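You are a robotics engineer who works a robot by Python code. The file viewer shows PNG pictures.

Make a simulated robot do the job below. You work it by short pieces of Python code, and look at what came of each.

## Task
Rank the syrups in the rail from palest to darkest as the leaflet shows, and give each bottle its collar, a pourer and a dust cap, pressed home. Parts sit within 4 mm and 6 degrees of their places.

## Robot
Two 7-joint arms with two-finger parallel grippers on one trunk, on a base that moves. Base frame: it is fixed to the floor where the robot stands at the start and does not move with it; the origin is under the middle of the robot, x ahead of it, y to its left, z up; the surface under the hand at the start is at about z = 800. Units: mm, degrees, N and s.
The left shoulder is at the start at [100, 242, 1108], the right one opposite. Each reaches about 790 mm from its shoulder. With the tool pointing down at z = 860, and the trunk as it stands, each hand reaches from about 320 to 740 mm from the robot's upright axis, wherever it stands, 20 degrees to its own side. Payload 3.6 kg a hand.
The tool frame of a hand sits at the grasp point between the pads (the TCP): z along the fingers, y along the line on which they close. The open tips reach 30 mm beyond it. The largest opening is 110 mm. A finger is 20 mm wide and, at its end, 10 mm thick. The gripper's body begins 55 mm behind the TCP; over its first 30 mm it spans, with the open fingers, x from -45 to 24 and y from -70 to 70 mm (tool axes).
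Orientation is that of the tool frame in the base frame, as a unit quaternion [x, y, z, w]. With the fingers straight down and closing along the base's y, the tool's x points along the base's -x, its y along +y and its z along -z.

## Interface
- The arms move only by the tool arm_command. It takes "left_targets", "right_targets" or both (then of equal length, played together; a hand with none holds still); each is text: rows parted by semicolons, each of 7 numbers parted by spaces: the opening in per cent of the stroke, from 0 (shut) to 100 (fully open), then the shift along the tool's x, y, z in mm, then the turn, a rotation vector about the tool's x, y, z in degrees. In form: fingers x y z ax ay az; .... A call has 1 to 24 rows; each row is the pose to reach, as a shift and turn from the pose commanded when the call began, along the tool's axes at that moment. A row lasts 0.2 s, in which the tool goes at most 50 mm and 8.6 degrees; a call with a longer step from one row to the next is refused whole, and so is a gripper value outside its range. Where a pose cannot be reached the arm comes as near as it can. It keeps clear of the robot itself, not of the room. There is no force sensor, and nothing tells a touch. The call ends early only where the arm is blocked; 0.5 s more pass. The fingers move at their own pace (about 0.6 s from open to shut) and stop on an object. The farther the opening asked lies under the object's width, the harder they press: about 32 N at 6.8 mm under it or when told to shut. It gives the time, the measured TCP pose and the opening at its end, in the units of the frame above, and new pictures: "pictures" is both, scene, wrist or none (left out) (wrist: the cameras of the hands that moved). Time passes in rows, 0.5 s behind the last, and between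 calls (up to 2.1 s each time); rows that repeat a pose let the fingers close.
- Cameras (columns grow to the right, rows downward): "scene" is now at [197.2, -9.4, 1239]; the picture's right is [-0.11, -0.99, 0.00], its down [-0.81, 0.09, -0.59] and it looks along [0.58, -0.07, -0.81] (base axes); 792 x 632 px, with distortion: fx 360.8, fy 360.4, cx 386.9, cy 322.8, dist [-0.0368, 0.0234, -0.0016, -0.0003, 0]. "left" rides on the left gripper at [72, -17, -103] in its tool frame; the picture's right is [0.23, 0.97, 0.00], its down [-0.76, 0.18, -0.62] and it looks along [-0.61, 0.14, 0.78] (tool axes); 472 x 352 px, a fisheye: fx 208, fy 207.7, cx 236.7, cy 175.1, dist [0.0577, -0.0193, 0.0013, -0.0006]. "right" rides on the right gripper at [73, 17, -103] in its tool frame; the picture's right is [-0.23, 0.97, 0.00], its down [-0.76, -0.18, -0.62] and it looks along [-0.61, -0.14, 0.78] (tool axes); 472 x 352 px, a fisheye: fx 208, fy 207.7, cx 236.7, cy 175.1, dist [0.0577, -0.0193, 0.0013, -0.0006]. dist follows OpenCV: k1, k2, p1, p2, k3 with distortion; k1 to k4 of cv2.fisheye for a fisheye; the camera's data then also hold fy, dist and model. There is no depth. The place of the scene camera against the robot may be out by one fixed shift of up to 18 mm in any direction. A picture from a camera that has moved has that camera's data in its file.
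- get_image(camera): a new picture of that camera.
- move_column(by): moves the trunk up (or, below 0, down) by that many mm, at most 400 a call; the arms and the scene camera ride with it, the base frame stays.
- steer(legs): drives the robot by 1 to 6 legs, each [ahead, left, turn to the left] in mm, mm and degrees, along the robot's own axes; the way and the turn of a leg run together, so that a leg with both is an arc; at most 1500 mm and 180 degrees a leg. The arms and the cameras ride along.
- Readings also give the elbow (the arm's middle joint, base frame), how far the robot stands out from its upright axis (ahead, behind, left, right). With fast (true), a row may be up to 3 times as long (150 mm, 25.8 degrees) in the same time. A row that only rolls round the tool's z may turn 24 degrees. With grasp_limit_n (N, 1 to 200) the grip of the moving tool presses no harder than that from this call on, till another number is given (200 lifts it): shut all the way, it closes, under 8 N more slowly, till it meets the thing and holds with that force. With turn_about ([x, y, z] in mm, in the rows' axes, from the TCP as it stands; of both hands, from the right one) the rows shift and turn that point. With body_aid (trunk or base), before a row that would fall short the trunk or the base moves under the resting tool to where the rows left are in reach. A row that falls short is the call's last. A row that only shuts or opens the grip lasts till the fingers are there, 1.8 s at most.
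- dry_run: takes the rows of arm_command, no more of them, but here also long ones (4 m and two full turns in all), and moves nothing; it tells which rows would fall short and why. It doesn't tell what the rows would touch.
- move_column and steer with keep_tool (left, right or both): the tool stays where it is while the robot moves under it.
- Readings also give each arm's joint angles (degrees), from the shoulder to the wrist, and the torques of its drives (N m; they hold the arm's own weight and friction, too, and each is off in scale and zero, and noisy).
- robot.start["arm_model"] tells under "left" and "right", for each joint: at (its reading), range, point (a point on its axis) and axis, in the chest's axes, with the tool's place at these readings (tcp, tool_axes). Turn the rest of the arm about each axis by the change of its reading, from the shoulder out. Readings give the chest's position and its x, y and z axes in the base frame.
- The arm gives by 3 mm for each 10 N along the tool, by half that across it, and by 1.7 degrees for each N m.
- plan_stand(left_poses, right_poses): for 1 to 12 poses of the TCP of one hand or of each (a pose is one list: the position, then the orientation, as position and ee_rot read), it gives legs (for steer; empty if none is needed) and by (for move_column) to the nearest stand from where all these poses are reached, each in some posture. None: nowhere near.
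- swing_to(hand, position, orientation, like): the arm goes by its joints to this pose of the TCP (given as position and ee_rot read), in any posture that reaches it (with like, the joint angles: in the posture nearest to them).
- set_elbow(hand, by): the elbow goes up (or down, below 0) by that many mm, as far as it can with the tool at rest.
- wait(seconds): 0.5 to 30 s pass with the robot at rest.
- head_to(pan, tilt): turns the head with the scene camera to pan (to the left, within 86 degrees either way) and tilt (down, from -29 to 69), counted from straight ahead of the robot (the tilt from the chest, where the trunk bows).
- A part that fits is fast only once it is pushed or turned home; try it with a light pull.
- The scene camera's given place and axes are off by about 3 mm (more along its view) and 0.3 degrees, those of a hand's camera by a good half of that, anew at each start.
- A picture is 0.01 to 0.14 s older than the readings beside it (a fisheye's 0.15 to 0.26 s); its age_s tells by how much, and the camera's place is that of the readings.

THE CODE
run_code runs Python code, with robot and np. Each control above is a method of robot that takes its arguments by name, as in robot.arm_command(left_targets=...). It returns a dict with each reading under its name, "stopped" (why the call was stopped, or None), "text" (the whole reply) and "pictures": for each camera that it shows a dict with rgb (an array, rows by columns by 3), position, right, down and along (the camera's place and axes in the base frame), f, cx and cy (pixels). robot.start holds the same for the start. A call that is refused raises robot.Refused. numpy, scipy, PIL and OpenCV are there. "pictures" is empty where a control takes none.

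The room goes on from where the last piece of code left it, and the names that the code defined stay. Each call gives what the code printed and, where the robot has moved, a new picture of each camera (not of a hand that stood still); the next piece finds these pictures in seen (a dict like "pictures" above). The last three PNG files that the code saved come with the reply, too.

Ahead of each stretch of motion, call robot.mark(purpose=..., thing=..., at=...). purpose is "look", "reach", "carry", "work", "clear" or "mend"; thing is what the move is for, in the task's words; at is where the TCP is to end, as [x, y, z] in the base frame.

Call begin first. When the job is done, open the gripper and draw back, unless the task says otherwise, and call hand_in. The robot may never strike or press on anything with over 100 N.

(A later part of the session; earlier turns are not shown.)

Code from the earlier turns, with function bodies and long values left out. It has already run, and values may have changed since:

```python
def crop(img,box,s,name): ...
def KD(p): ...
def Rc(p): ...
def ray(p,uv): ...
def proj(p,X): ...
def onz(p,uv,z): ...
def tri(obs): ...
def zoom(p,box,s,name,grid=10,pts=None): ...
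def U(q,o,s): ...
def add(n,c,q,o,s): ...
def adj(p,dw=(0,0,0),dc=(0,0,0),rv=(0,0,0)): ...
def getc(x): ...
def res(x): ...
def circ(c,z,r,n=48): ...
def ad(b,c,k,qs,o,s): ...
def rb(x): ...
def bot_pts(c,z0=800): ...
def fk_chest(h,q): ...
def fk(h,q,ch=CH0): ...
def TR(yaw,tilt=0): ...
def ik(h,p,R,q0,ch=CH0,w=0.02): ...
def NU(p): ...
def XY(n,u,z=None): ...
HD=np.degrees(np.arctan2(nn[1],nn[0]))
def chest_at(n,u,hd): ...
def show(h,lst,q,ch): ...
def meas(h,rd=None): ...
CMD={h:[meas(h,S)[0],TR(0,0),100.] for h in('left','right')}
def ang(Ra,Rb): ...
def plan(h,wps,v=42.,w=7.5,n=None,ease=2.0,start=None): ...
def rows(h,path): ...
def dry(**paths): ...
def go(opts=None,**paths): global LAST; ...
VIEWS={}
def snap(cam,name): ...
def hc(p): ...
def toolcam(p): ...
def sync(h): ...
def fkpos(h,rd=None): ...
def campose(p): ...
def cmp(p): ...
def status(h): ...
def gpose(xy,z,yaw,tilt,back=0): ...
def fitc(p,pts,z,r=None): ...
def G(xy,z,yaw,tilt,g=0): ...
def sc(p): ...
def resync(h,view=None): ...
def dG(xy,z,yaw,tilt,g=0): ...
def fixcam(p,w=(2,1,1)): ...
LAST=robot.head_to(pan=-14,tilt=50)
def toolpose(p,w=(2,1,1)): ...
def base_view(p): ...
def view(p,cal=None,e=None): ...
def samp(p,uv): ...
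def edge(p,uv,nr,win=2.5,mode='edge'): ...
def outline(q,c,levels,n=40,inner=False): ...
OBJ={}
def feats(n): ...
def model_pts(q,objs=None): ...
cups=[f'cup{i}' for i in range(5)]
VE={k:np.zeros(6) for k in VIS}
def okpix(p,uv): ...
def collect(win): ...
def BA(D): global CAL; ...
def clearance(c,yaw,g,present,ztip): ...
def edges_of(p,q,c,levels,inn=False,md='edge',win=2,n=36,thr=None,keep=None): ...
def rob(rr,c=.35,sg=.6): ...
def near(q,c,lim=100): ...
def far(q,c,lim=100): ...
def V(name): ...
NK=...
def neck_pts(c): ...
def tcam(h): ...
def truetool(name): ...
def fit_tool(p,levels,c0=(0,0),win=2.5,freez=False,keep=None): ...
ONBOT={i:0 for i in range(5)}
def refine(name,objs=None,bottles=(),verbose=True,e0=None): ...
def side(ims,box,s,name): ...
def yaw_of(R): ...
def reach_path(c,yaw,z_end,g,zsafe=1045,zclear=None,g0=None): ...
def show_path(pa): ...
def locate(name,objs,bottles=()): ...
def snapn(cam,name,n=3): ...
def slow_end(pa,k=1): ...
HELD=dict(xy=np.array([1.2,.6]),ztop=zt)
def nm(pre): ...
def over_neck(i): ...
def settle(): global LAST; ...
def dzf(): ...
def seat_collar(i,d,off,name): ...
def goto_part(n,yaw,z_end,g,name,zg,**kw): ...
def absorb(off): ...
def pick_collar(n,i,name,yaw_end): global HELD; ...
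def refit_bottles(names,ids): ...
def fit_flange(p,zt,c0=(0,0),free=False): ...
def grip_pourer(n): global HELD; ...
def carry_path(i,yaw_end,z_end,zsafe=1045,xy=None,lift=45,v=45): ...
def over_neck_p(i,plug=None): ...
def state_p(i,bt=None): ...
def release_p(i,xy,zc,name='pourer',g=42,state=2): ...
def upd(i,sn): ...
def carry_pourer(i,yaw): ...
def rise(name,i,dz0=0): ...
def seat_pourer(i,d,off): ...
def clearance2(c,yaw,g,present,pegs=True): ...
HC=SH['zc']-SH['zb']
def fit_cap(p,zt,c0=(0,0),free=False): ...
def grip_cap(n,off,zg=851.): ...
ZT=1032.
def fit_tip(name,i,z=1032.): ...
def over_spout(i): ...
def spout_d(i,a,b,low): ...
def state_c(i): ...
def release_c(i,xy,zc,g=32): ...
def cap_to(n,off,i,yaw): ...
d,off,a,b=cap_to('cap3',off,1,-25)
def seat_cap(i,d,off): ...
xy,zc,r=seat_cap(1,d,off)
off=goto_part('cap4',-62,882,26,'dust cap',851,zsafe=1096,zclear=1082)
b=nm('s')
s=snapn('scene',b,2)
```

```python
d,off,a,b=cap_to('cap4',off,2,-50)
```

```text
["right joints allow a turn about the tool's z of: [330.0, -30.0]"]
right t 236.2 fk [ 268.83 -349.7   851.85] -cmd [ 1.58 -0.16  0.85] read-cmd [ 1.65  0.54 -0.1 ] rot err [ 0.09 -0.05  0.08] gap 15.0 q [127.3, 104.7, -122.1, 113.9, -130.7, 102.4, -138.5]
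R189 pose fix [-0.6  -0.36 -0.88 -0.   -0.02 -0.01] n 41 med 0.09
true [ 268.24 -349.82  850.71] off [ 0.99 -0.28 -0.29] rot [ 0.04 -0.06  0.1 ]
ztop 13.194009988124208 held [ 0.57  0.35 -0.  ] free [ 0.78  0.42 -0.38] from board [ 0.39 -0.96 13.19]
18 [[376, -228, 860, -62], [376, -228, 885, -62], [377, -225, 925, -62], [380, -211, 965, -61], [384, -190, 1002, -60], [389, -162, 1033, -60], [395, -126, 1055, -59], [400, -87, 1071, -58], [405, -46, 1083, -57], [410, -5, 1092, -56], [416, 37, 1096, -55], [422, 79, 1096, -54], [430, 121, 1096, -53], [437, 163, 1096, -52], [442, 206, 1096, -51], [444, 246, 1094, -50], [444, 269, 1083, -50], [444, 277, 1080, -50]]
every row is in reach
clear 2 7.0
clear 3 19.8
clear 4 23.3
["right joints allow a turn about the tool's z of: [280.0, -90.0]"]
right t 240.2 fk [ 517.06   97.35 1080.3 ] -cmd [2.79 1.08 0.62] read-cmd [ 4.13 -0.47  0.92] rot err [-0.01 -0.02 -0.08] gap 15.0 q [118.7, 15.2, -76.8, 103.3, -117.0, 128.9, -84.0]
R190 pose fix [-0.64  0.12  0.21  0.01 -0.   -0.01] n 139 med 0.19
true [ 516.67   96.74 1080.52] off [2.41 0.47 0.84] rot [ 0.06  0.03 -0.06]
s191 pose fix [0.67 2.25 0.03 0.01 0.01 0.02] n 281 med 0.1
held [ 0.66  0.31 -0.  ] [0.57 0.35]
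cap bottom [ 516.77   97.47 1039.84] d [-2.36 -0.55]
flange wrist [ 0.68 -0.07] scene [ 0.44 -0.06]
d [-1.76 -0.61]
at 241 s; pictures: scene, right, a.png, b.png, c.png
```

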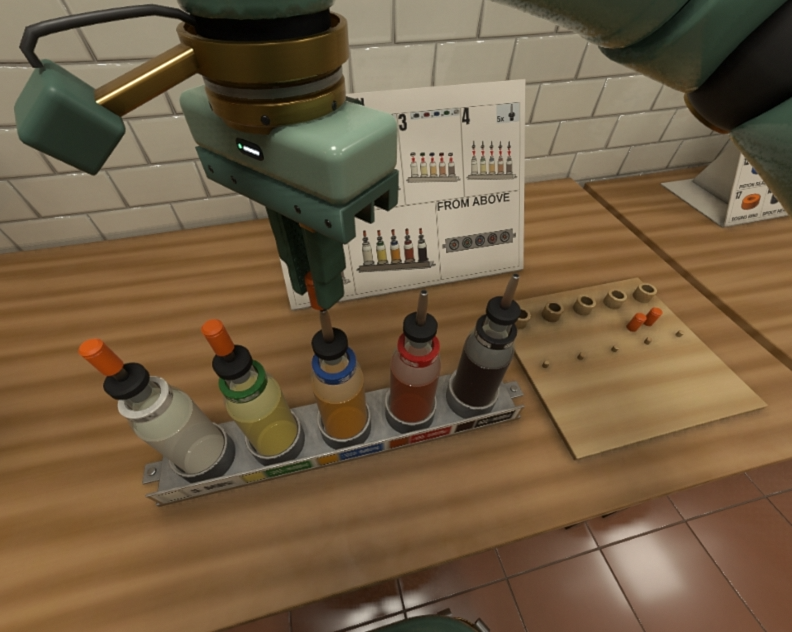

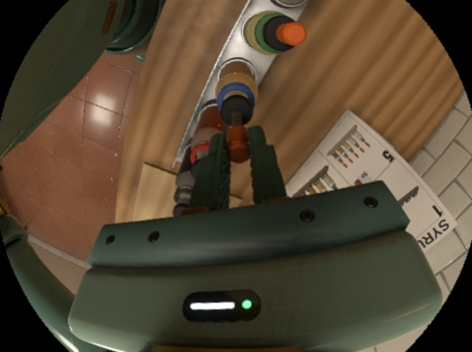

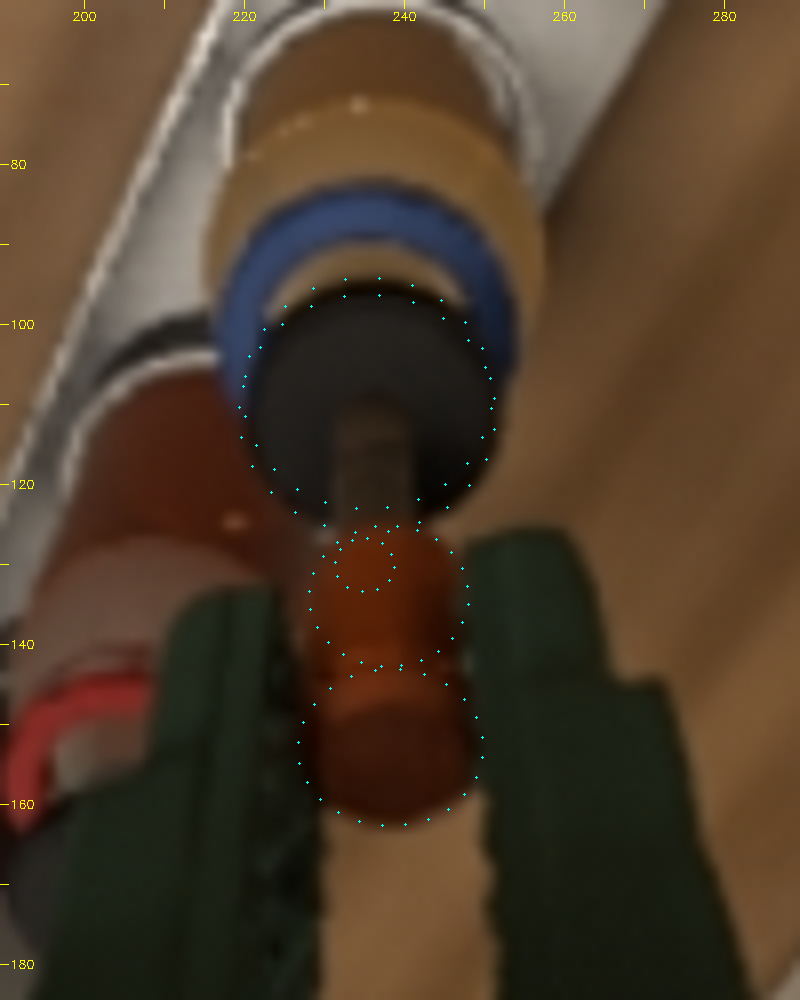

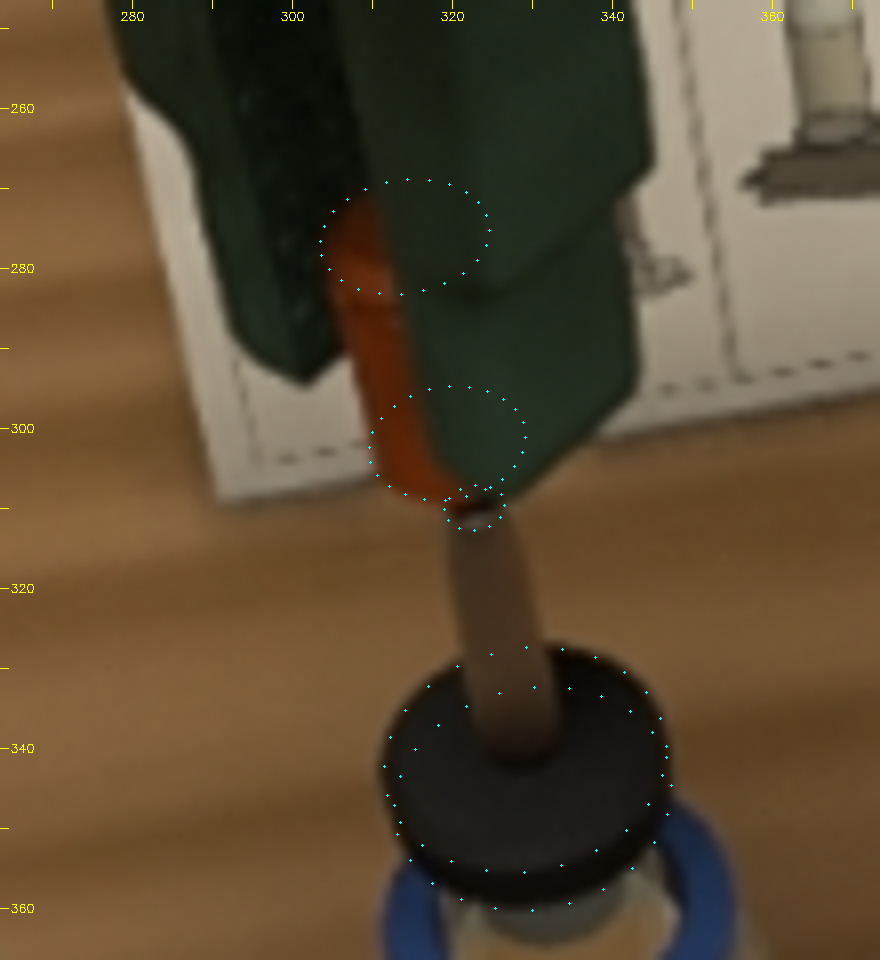

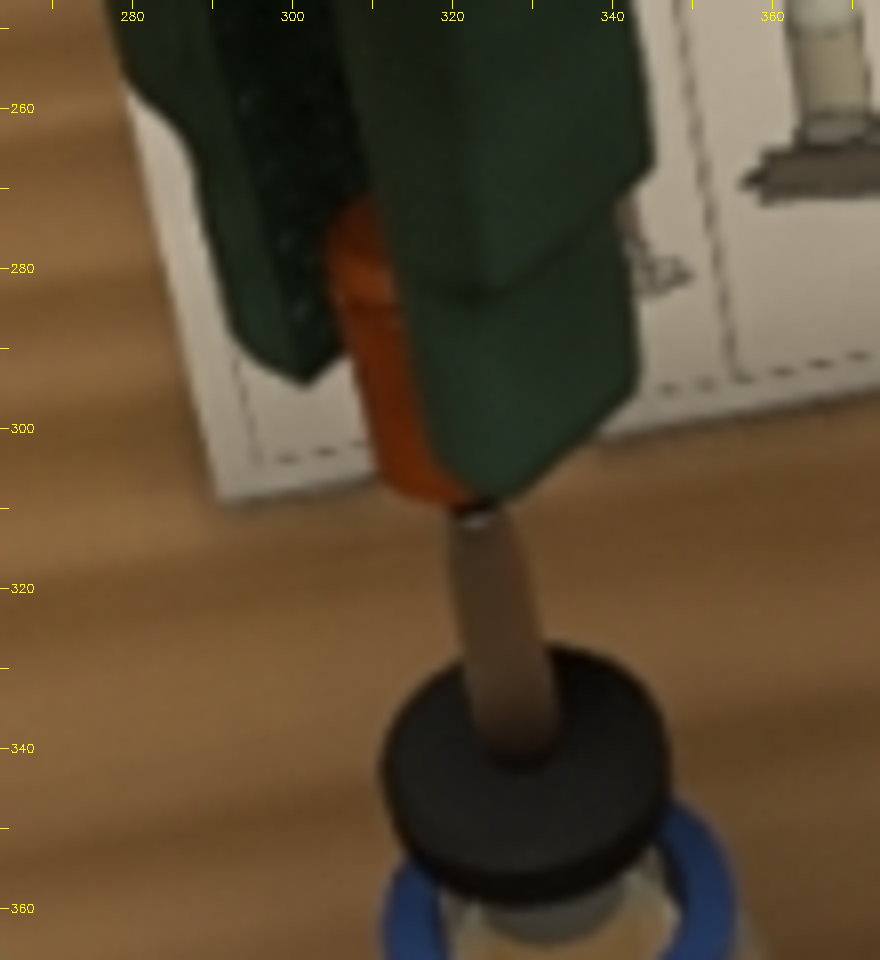

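```python
xy,zc,r=seat_cap(2,d,off)
```

```text
["right joints allow a turn about the tool's z of: [280.0, -90.0]"]
right t 241.7 fk [ 514.95   96.24 1066.  ] -cmd [2.44 0.59 0.16] read-cmd [3.19 0.95 0.86] rot err [ 0.02  0.01 -0.1 ] gap 15.0 q [116.9, 15.8, -77.2, 105.3, -117.7, 127.6, -82.3]
catch -0.5093504007531919
["right joints allow a turn about the tool's z of: [280.0, -90.0]"]
right t 242.9 fk [ 514.42   97.47 1049.36] -cmd [ 1.91  1.82 10.22] read-cmd [1.79 2.25 9.76] rot err [ 0.13 -0.51 -0.11] gap 15.0 q [113.3, 16.0, -77.0, 107.2, -120.8, 127.0, -81.0]
press 9.15973647276769
R192 pose fix [-0.63 -0.77 -0.32 -0.02 -0.03 -0.02] n 104 med 0.1
true [ 513.37   96.59 1048.54] off [0.86 0.94 9.4 ] rot [ 0.05 -0.48 -0.11]
held [ 0.82  0.34 -0.  ] [0.57 0.35] cap top z 1035.3422670340265
["right joints allow a turn about the tool's z of: [280.0, -90.0]"]
right t 244.0 fk [ 514.85   95.84 1052.27] -cmd [ 2.34  0.18 -0.07] read-cmd [ 2.29 -0.45 -0.94] rot err [ 0.17 -0.14 -0.05] gap 15.0 q [113.9, 16.0, -77.0, 106.9, -120.1, 127.2, -81.3]
pull -1.261620425374531
R194 pose fix [-0.9  -0.27 -0.29 -0.   -0.03 -0.02] n 107 med 0.1
true [ 514.     95.49 1051.43] off [ 1.49 -0.17 -0.91] rot [ 0.18 -0.09 -0.  ]
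held [ 0.84  0.36 -0.  ] [0.57 0.35] cap top z 1038.2398757469066
bottle rose 3.1500000000000004
at 244 s; pictures: scene, right, c.png, b.png
```

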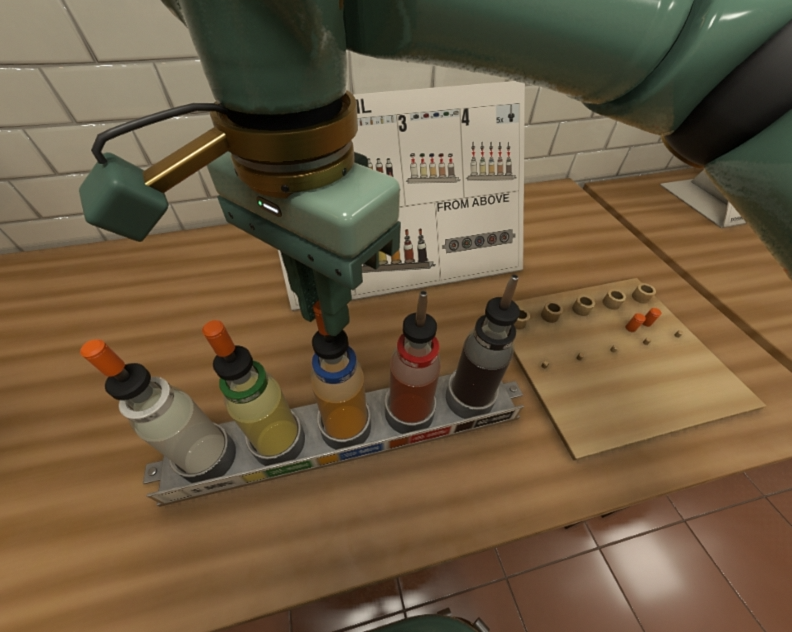

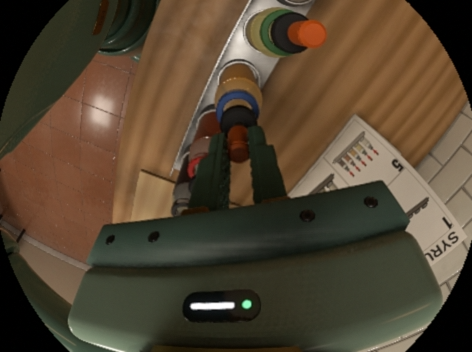

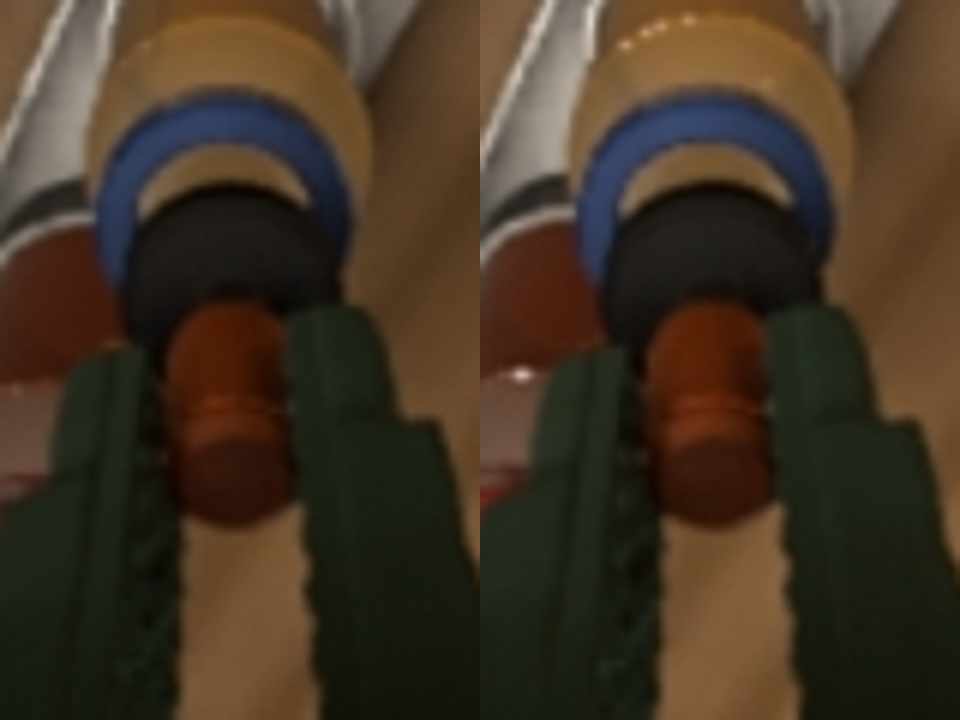

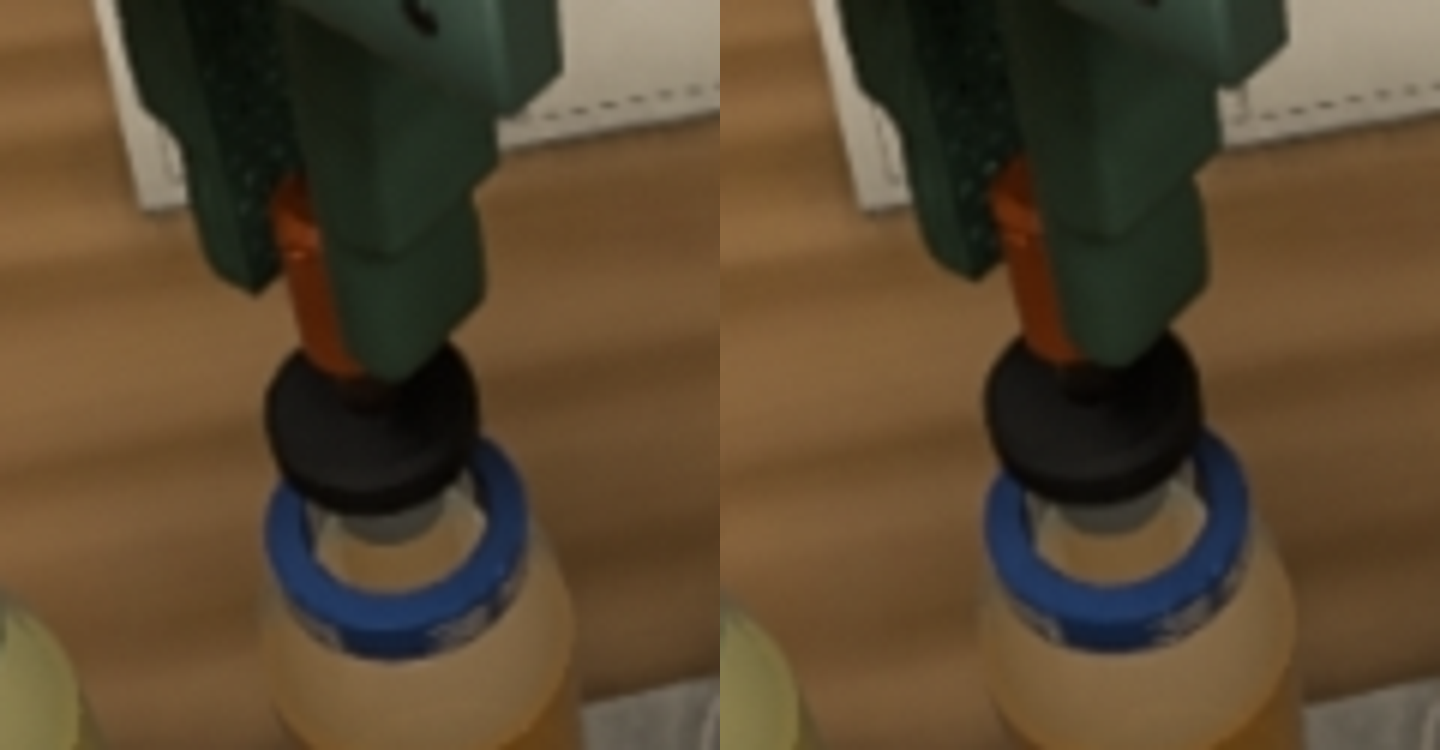

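```python
release_c(2,xy,zc-.2)
off=goto_part('cap2',-75,882,26,'dust cap',851,zsafe=1096,zclear=1082)
b=nm('s'); s=snapn('scene',b,2); q=refine(b,cups,[3,4],e0=VE['s18'].copy())
zoom(s,(180,280,380,410),6,'b.png')
```

```text
["right joints allow a turn about the tool's z of: [280.0, -90.0]"]
right t 245.1 fk [ 515.09   95.62 1048.88] -cmd [ 2.58 -0.03  1.94] read-cmd [3.29 0.15 0.56] rot err [ 0.19 -0.03 -0.13] gap 35.2 q [113.5, 16.1, -77.3, 107.0, -120.2, 126.8, -81.1]
17 [[443, 275, 1058, -50], [443, 270, 1088, -50], [443, 227, 1096, -52], [446, 184, 1096, -55], [450, 140, 1096, -57], [454, 97, 1096, -59], [459, 53, 1096, -61], [464, 10, 1093, -64], [470, -33, 1085, -66], [475, -74, 1073, -69], [481, -114, 1057, -71], [487, -152, 1036, -73], [492, -182, 1005, -74], [496, -203, 967, -75], [499, -217, 926, -75], [499, -218, 893, -75], [499, -218, 882, -75]]
every row is in reach
["right joints allow a turn about the tool's z of: [290.0, -50.0]"]
right t 249.0 fk [ 386.35 -384.58  882.42] -cmd [0.85 0.29 0.42] read-cmd [ 1.5   1.58 -1.5 ] rot err [ 0.12 -0.25  0.03] gap 29.5 q [106.2, 80.7, -100.0, 92.9, -120.4, 99.9, -123.5]
R196 pose fix [-0.86 -1.21 -0.64 -0.03 -0.01 -0.  ] n 46 med 0.14
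true [ 385.87 -385.34  880.95] off [ 0.38 -0.46 -1.05] rot [ 0.05 -0.16  0.14]
s197 pose fix [ 0.79  1.55 -0.48 -0.03 -0.06  0.04] n 179 med 0.1
at 249 s; pictures: scene, right, a.png, b.png
```

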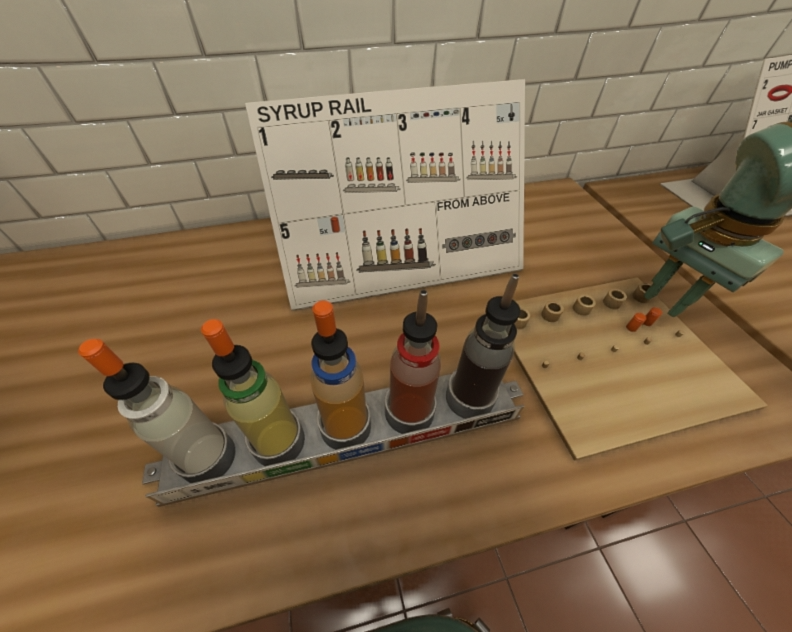

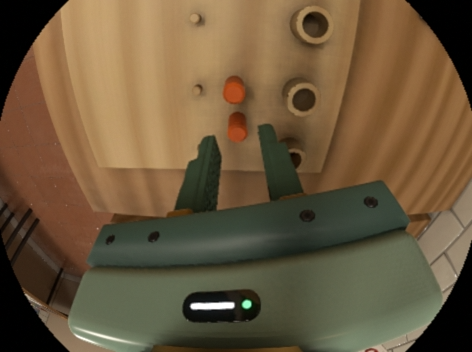

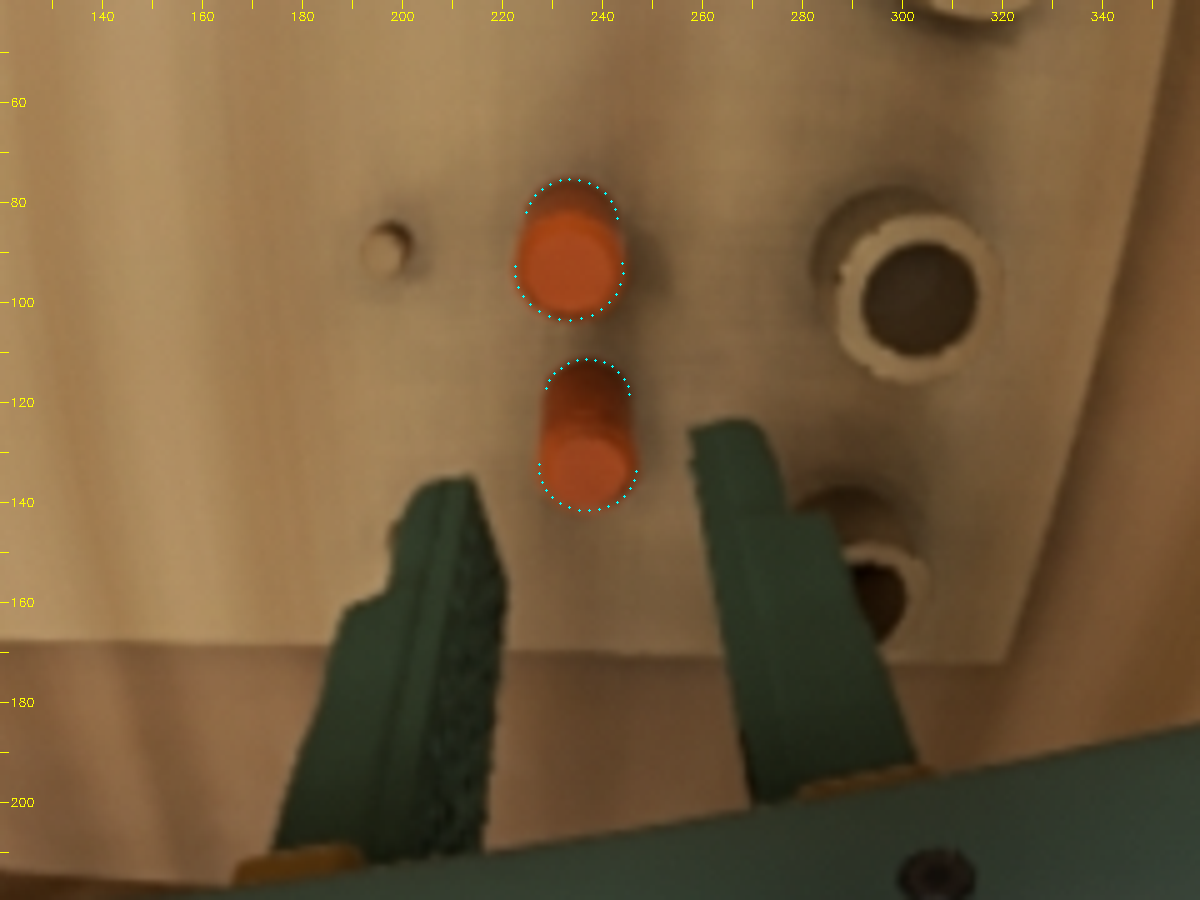

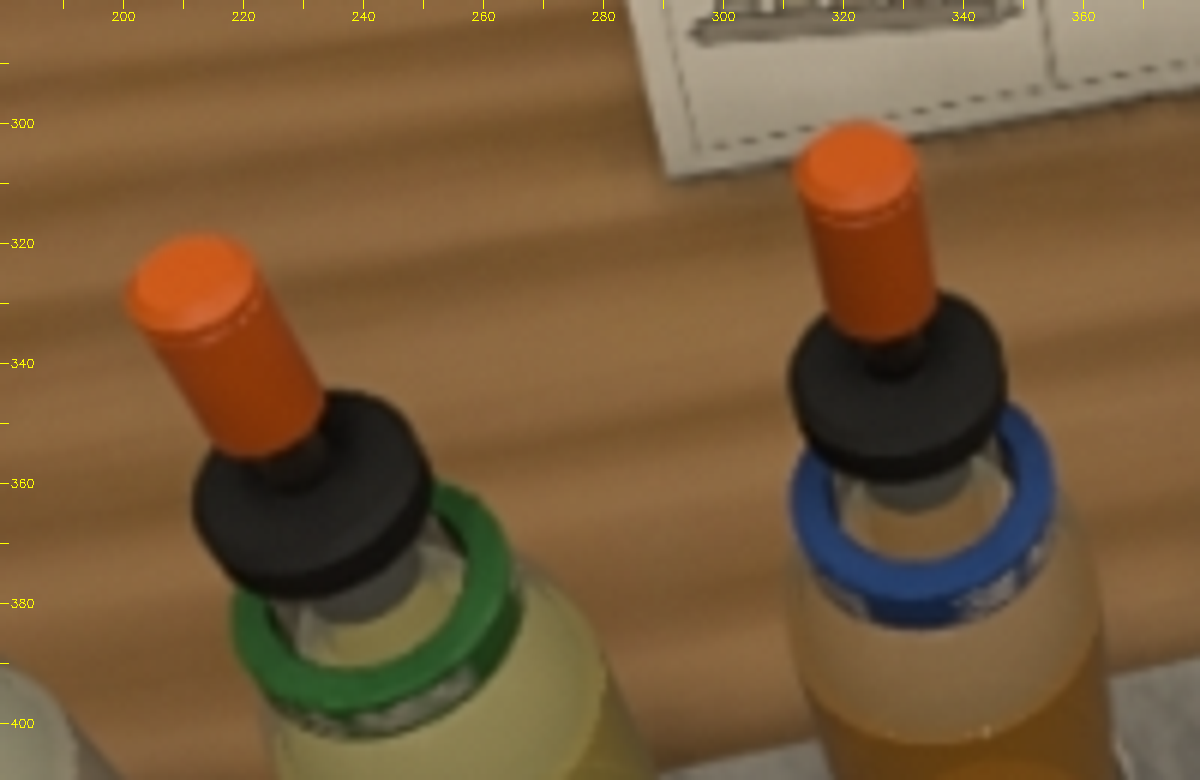

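```python
d,off,a,b=cap_to('cap2',off,3,-62)
```

```text
["right joints allow a turn about the tool's z of: [290.0, -50.0]"]
right t 251.2 fk [ 386.12 -383.66  852.01] -cmd [0.62 1.22 1.01] read-cmd [1.2  0.58 1.6 ] rot err [ 0.1  -0.03  0.09] gap 15.3 q [102.0, 79.9, -100.7, 92.1, -118.6, 93.8, -120.8]
R198 pose fix [-0.19 -0.81 -0.5  -0.02  0.    0.  ] n 22 med 0.28
true [ 385.91 -384.62  851.98] off [0.41 0.26 0.98] rot [ 0.09 -0.08  0.14]
ztop 14.460669967767672 held [-0.45  0.63  0.  ] free [-0.45  0.63 -0.  ] from board [-0.33 -0.4  14.46]
16 [[499, -218, 859, -75], [499, -218, 885, -75], [498, -215, 924, -75], [496, -201, 964, -74], [493, -181, 1000, -73], [489, -154, 1032, -72], [484, -119, 1054, -71], [480, -80, 1071, -70], [477, -40, 1083, -69], [472, 0, 1092, -67], [466, 42, 1096, -66], [457, 83, 1096, -65], [447, 123, 1096, -63], [441, 163, 1094, -62], [442, 186, 1084, -62], [443, 193, 1081, -62]]
every row is in reach
clear 3 7.0
clear 4 19.9
["right joints allow a turn about the tool's z of: [270.0, -100.0]"]
right t 254.8 fk [ 483.23   20.89 1084.01] -cmd [0.59 1.57 3.07] read-cmd [2.27 0.48 1.95] rot err [ 0.03 -0.22 -0.05] gap 15.3 q [116.8, 30.2, -74.2, 113.7, -118.3, 133.2, -78.9]
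R199 pose fix [-0.23 -0.1   0.1   0.    0.02  0.04] n 106 med 0.2
true [ 483.12   20.09 1083.36] off [0.49 0.77 2.42] rot [ 0.06 -0.22 -0.01]
s200 pose fix [ 0.77  2.13 -0.11 -0.    0.01  0.02] n 261 med 0.19
held [-0.3  -0.06 -0.  ] [-0.45  0.63]
cap bottom [ 483.61   19.8  1041.42] d [-0.31 -0.85]
flange wrist [0.71 0.07] scene [ 0.09 -0.26]
d [ 0.19 -0.89]
at 255 s; pictures: scene, right, a.png, b.png, c.png
```

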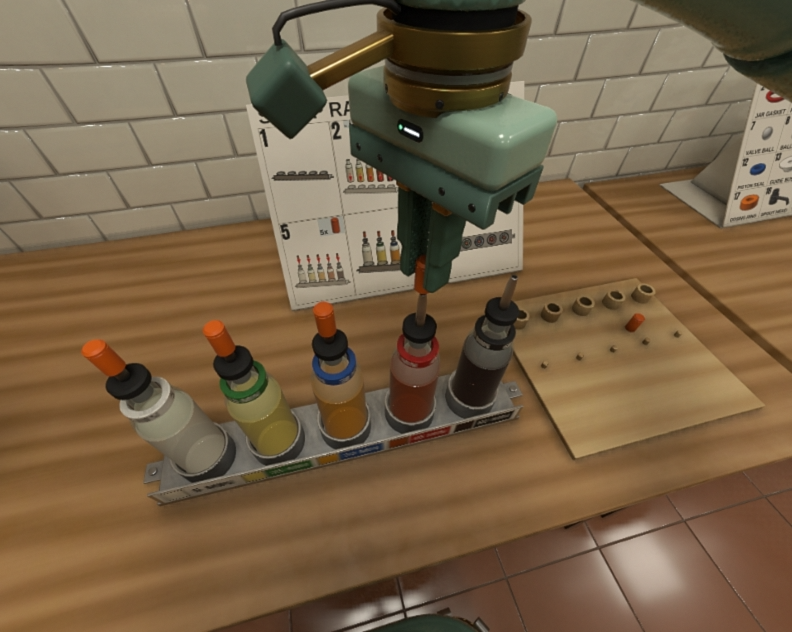

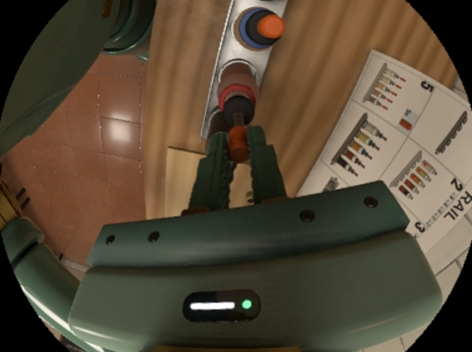

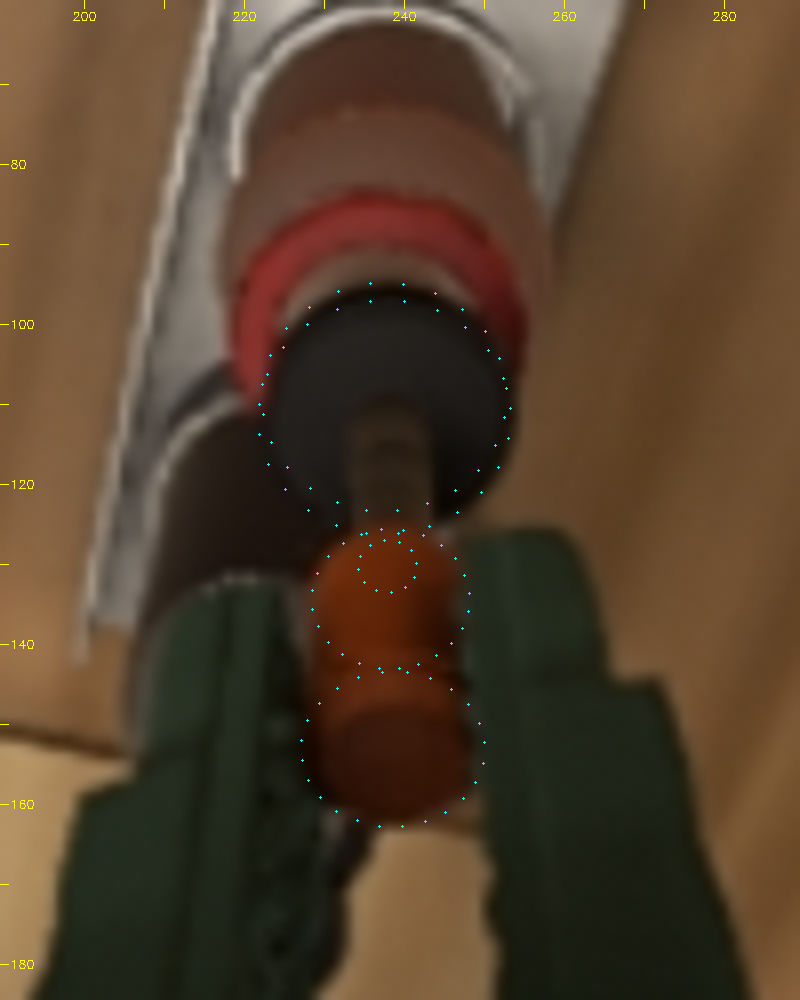

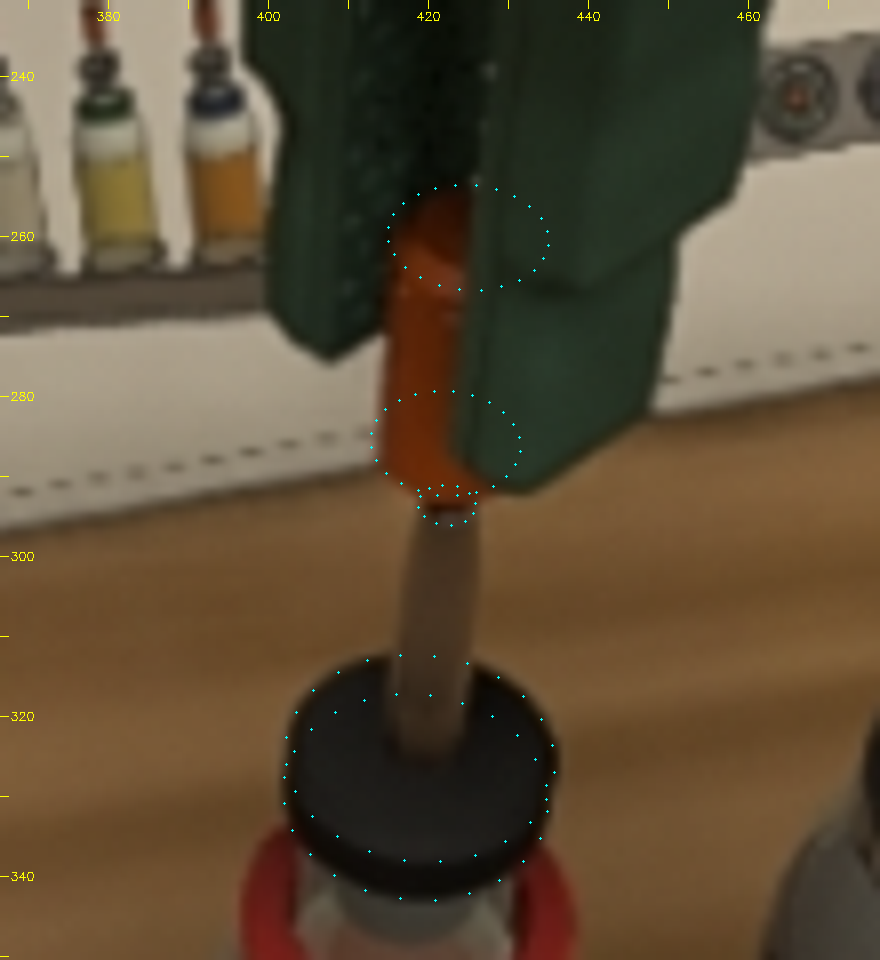

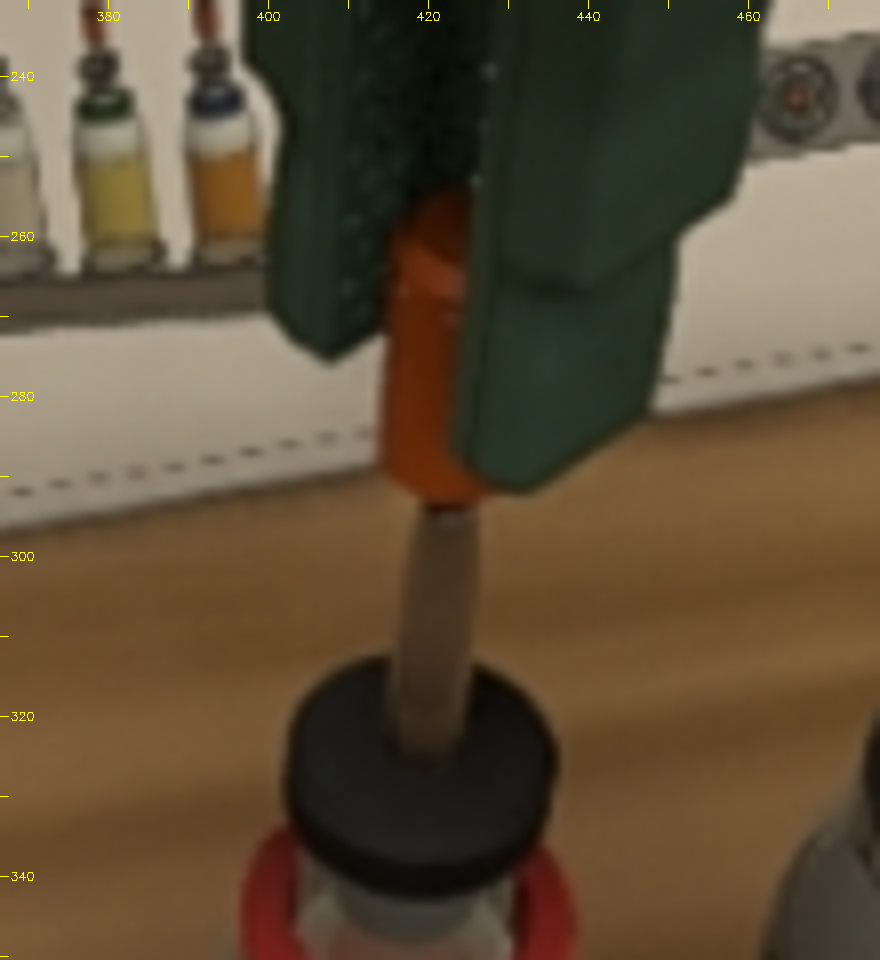

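```python
xy,zc,r=seat_cap(3,np.array([.3,-.6]),off)
```

```text
["right joints allow a turn about the tool's z of: [270.0, -100.0]"]
right t 256.6 fk [ 483.96   19.93 1068.81] -cmd [1.03 1.22 3.28] read-cmd [2.47 0.08 1.97] rot err [ 0.08 -0.25 -0.09] gap 15.3 q [114.8, 30.7, -74.7, 115.1, -119.2, 131.6, -77.6]
catch 0.2471115564271713
["right joints allow a turn about the tool's z of: [270.0, -100.0]"]
right t 257.7 fk [ 484.05   19.68 1051.75] -cmd [ 1.12  0.96 12.92] read-cmd [ 1.37  0.88 11.17] rot err [ 0.04 -0.53 -0.18] gap 15.3 q [112.5, 31.1, -75.5, 116.7, -120.4, 129.5, -75.8]
press 9.739831550063627
R201 pose fix [-1.18 -0.17 -0.04 -0.   -0.02 -0.02] n 82 med 0.1
true [ 482.75   19.71 1050.72] off [-0.18  0.99 11.89] rot [ 0.07 -0.52 -0.03]
held [-0.05  0.25 -0.  ] [-0.45  0.63] cap top z 1036.258674839433
["right joints allow a turn about the tool's z of: [270.0, -100.0]"]
right t 258.6 fk [ 484.48   18.8  1052.31] -cmd [1.54 0.08 0.27] read-cmd [1.67 0.68 1.07] rot err [ 0.06 -0.16 -0.02] gap 15.2 q [113.1, 31.0, -75.6, 116.4, -119.8, 129.7, -76.1]
pull -2.055936846306622
R203 pose fix [ 0.14  0.44 -0.2   0.02  0.03  0.02] n 80 med 0.18
true [ 484.79   19.56 1052.08] off [1.86 0.84 0.05] rot [ 0.07 -0.15  0.05]
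held [-0.07  0.23 -0.  ] [-0.45  0.63] cap top z 1037.6218290864397
bottle rose 3.38
at 259 s; pictures: scene, right, c.png, b.png
```

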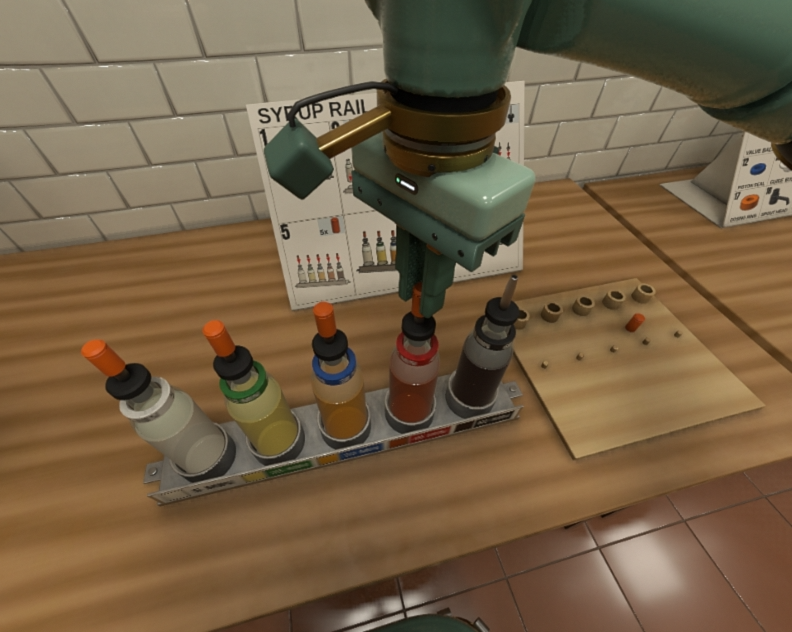

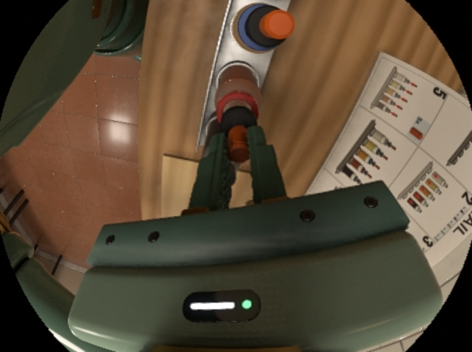

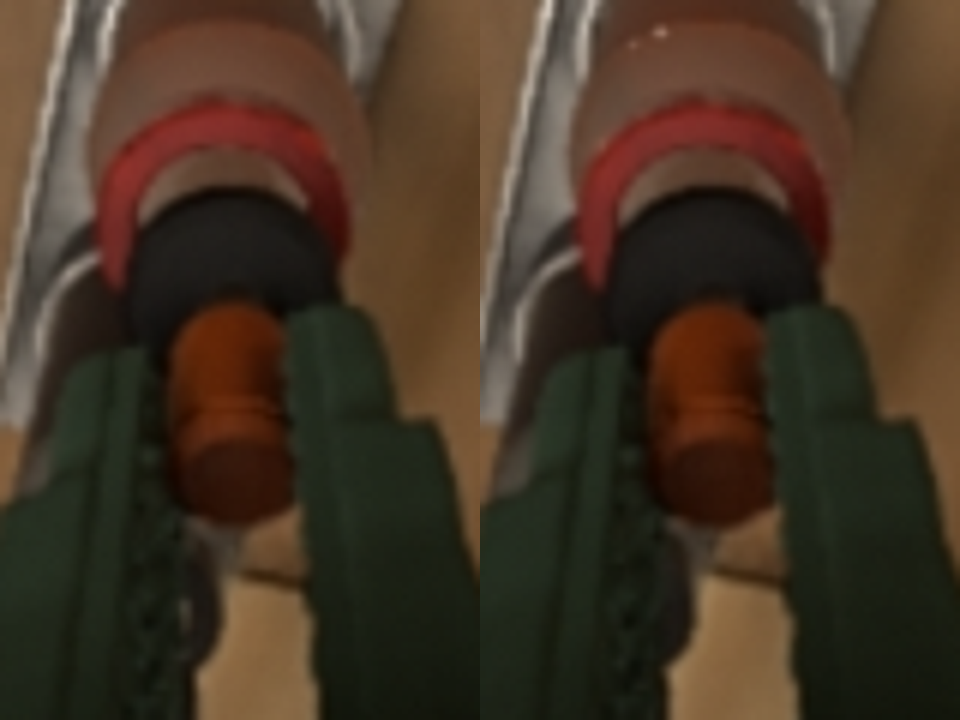

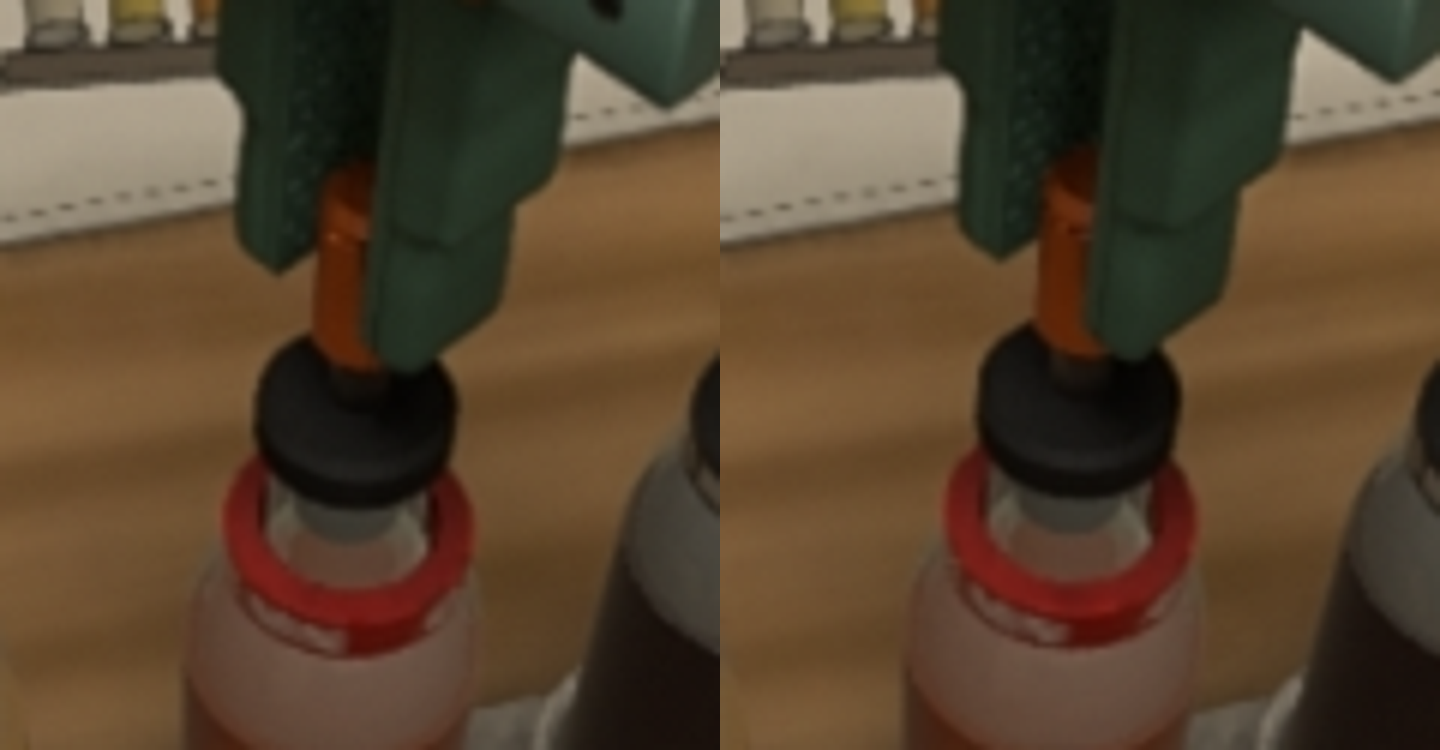

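```python
print(clearance2(OBJ['cap1'],HD-46,25.5,[]))
release_c(3,xy,zc-.2)
off=goto_part('cap1',-46,882,23,'dust cap',851,zsafe=1096,zclear=1082)
b=nm('s'); s=snapn('scene',b,2); q=refine(b,cups,[4],e0=VE['s18'].copy())
zoom(s,(280,260,480,390),6,'b.png')
```

```text
4.5008720765821915
["right joints allow a turn about the tool's z of: [270.0, -100.0]"]
right t 259.9 fk [ 484.22   18.86 1048.78] -cmd [1.28 0.14 2.15] read-cmd [2.47 0.98 1.17] rot err [-0.31 -0.04  0.02] gap 35.0 q [112.9, 30.9, -76.1, 116.6, -120.1, 129.5, -75.9]
14 [[443, 193, 1058, -62], [443, 186, 1089, -62], [444, 142, 1096, -60], [451, 97, 1096, -58], [458, 53, 1096, -56], [465, 8, 1092, -54], [471, -35, 1080, -52], [477, -77, 1063, -49], [483, -115, 1040, -48], [488, -147, 1008, -47], [492, -170, 970, -46], [495, -184, 927, -46], [495, -186, 893, -46], [495, -186, 882, -46]]
every row is in reach
["right joints allow a turn about the tool's z of: [320.0, -20.0]"]
right t 263.1 fk [ 394.29 -352.22  883.73] -cmd [0.69 1.53 1.73] read-cmd [0.   2.25 3.7 ] rot err [-0.04 -0.1  -0.27] gap 25.9 q [107.7, 80.3, -101.8, 99.2, -121.0, 99.7, -145.4]
R205 pose fix [-0.69 -0.87 -0.24 -0.02 -0.01 -0.  ] n 24 med 0.25
true [ 393.92 -352.92  884.57] off [0.33 0.83 2.57] rot [-0.12 -0.19 -0.23]
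s206 pose fix [ 0.72  1.55 -0.29 -0.03 -0.06  0.04] n 160 med 0.1
at 264 s; pictures: scene, right, a.png, b.png
```

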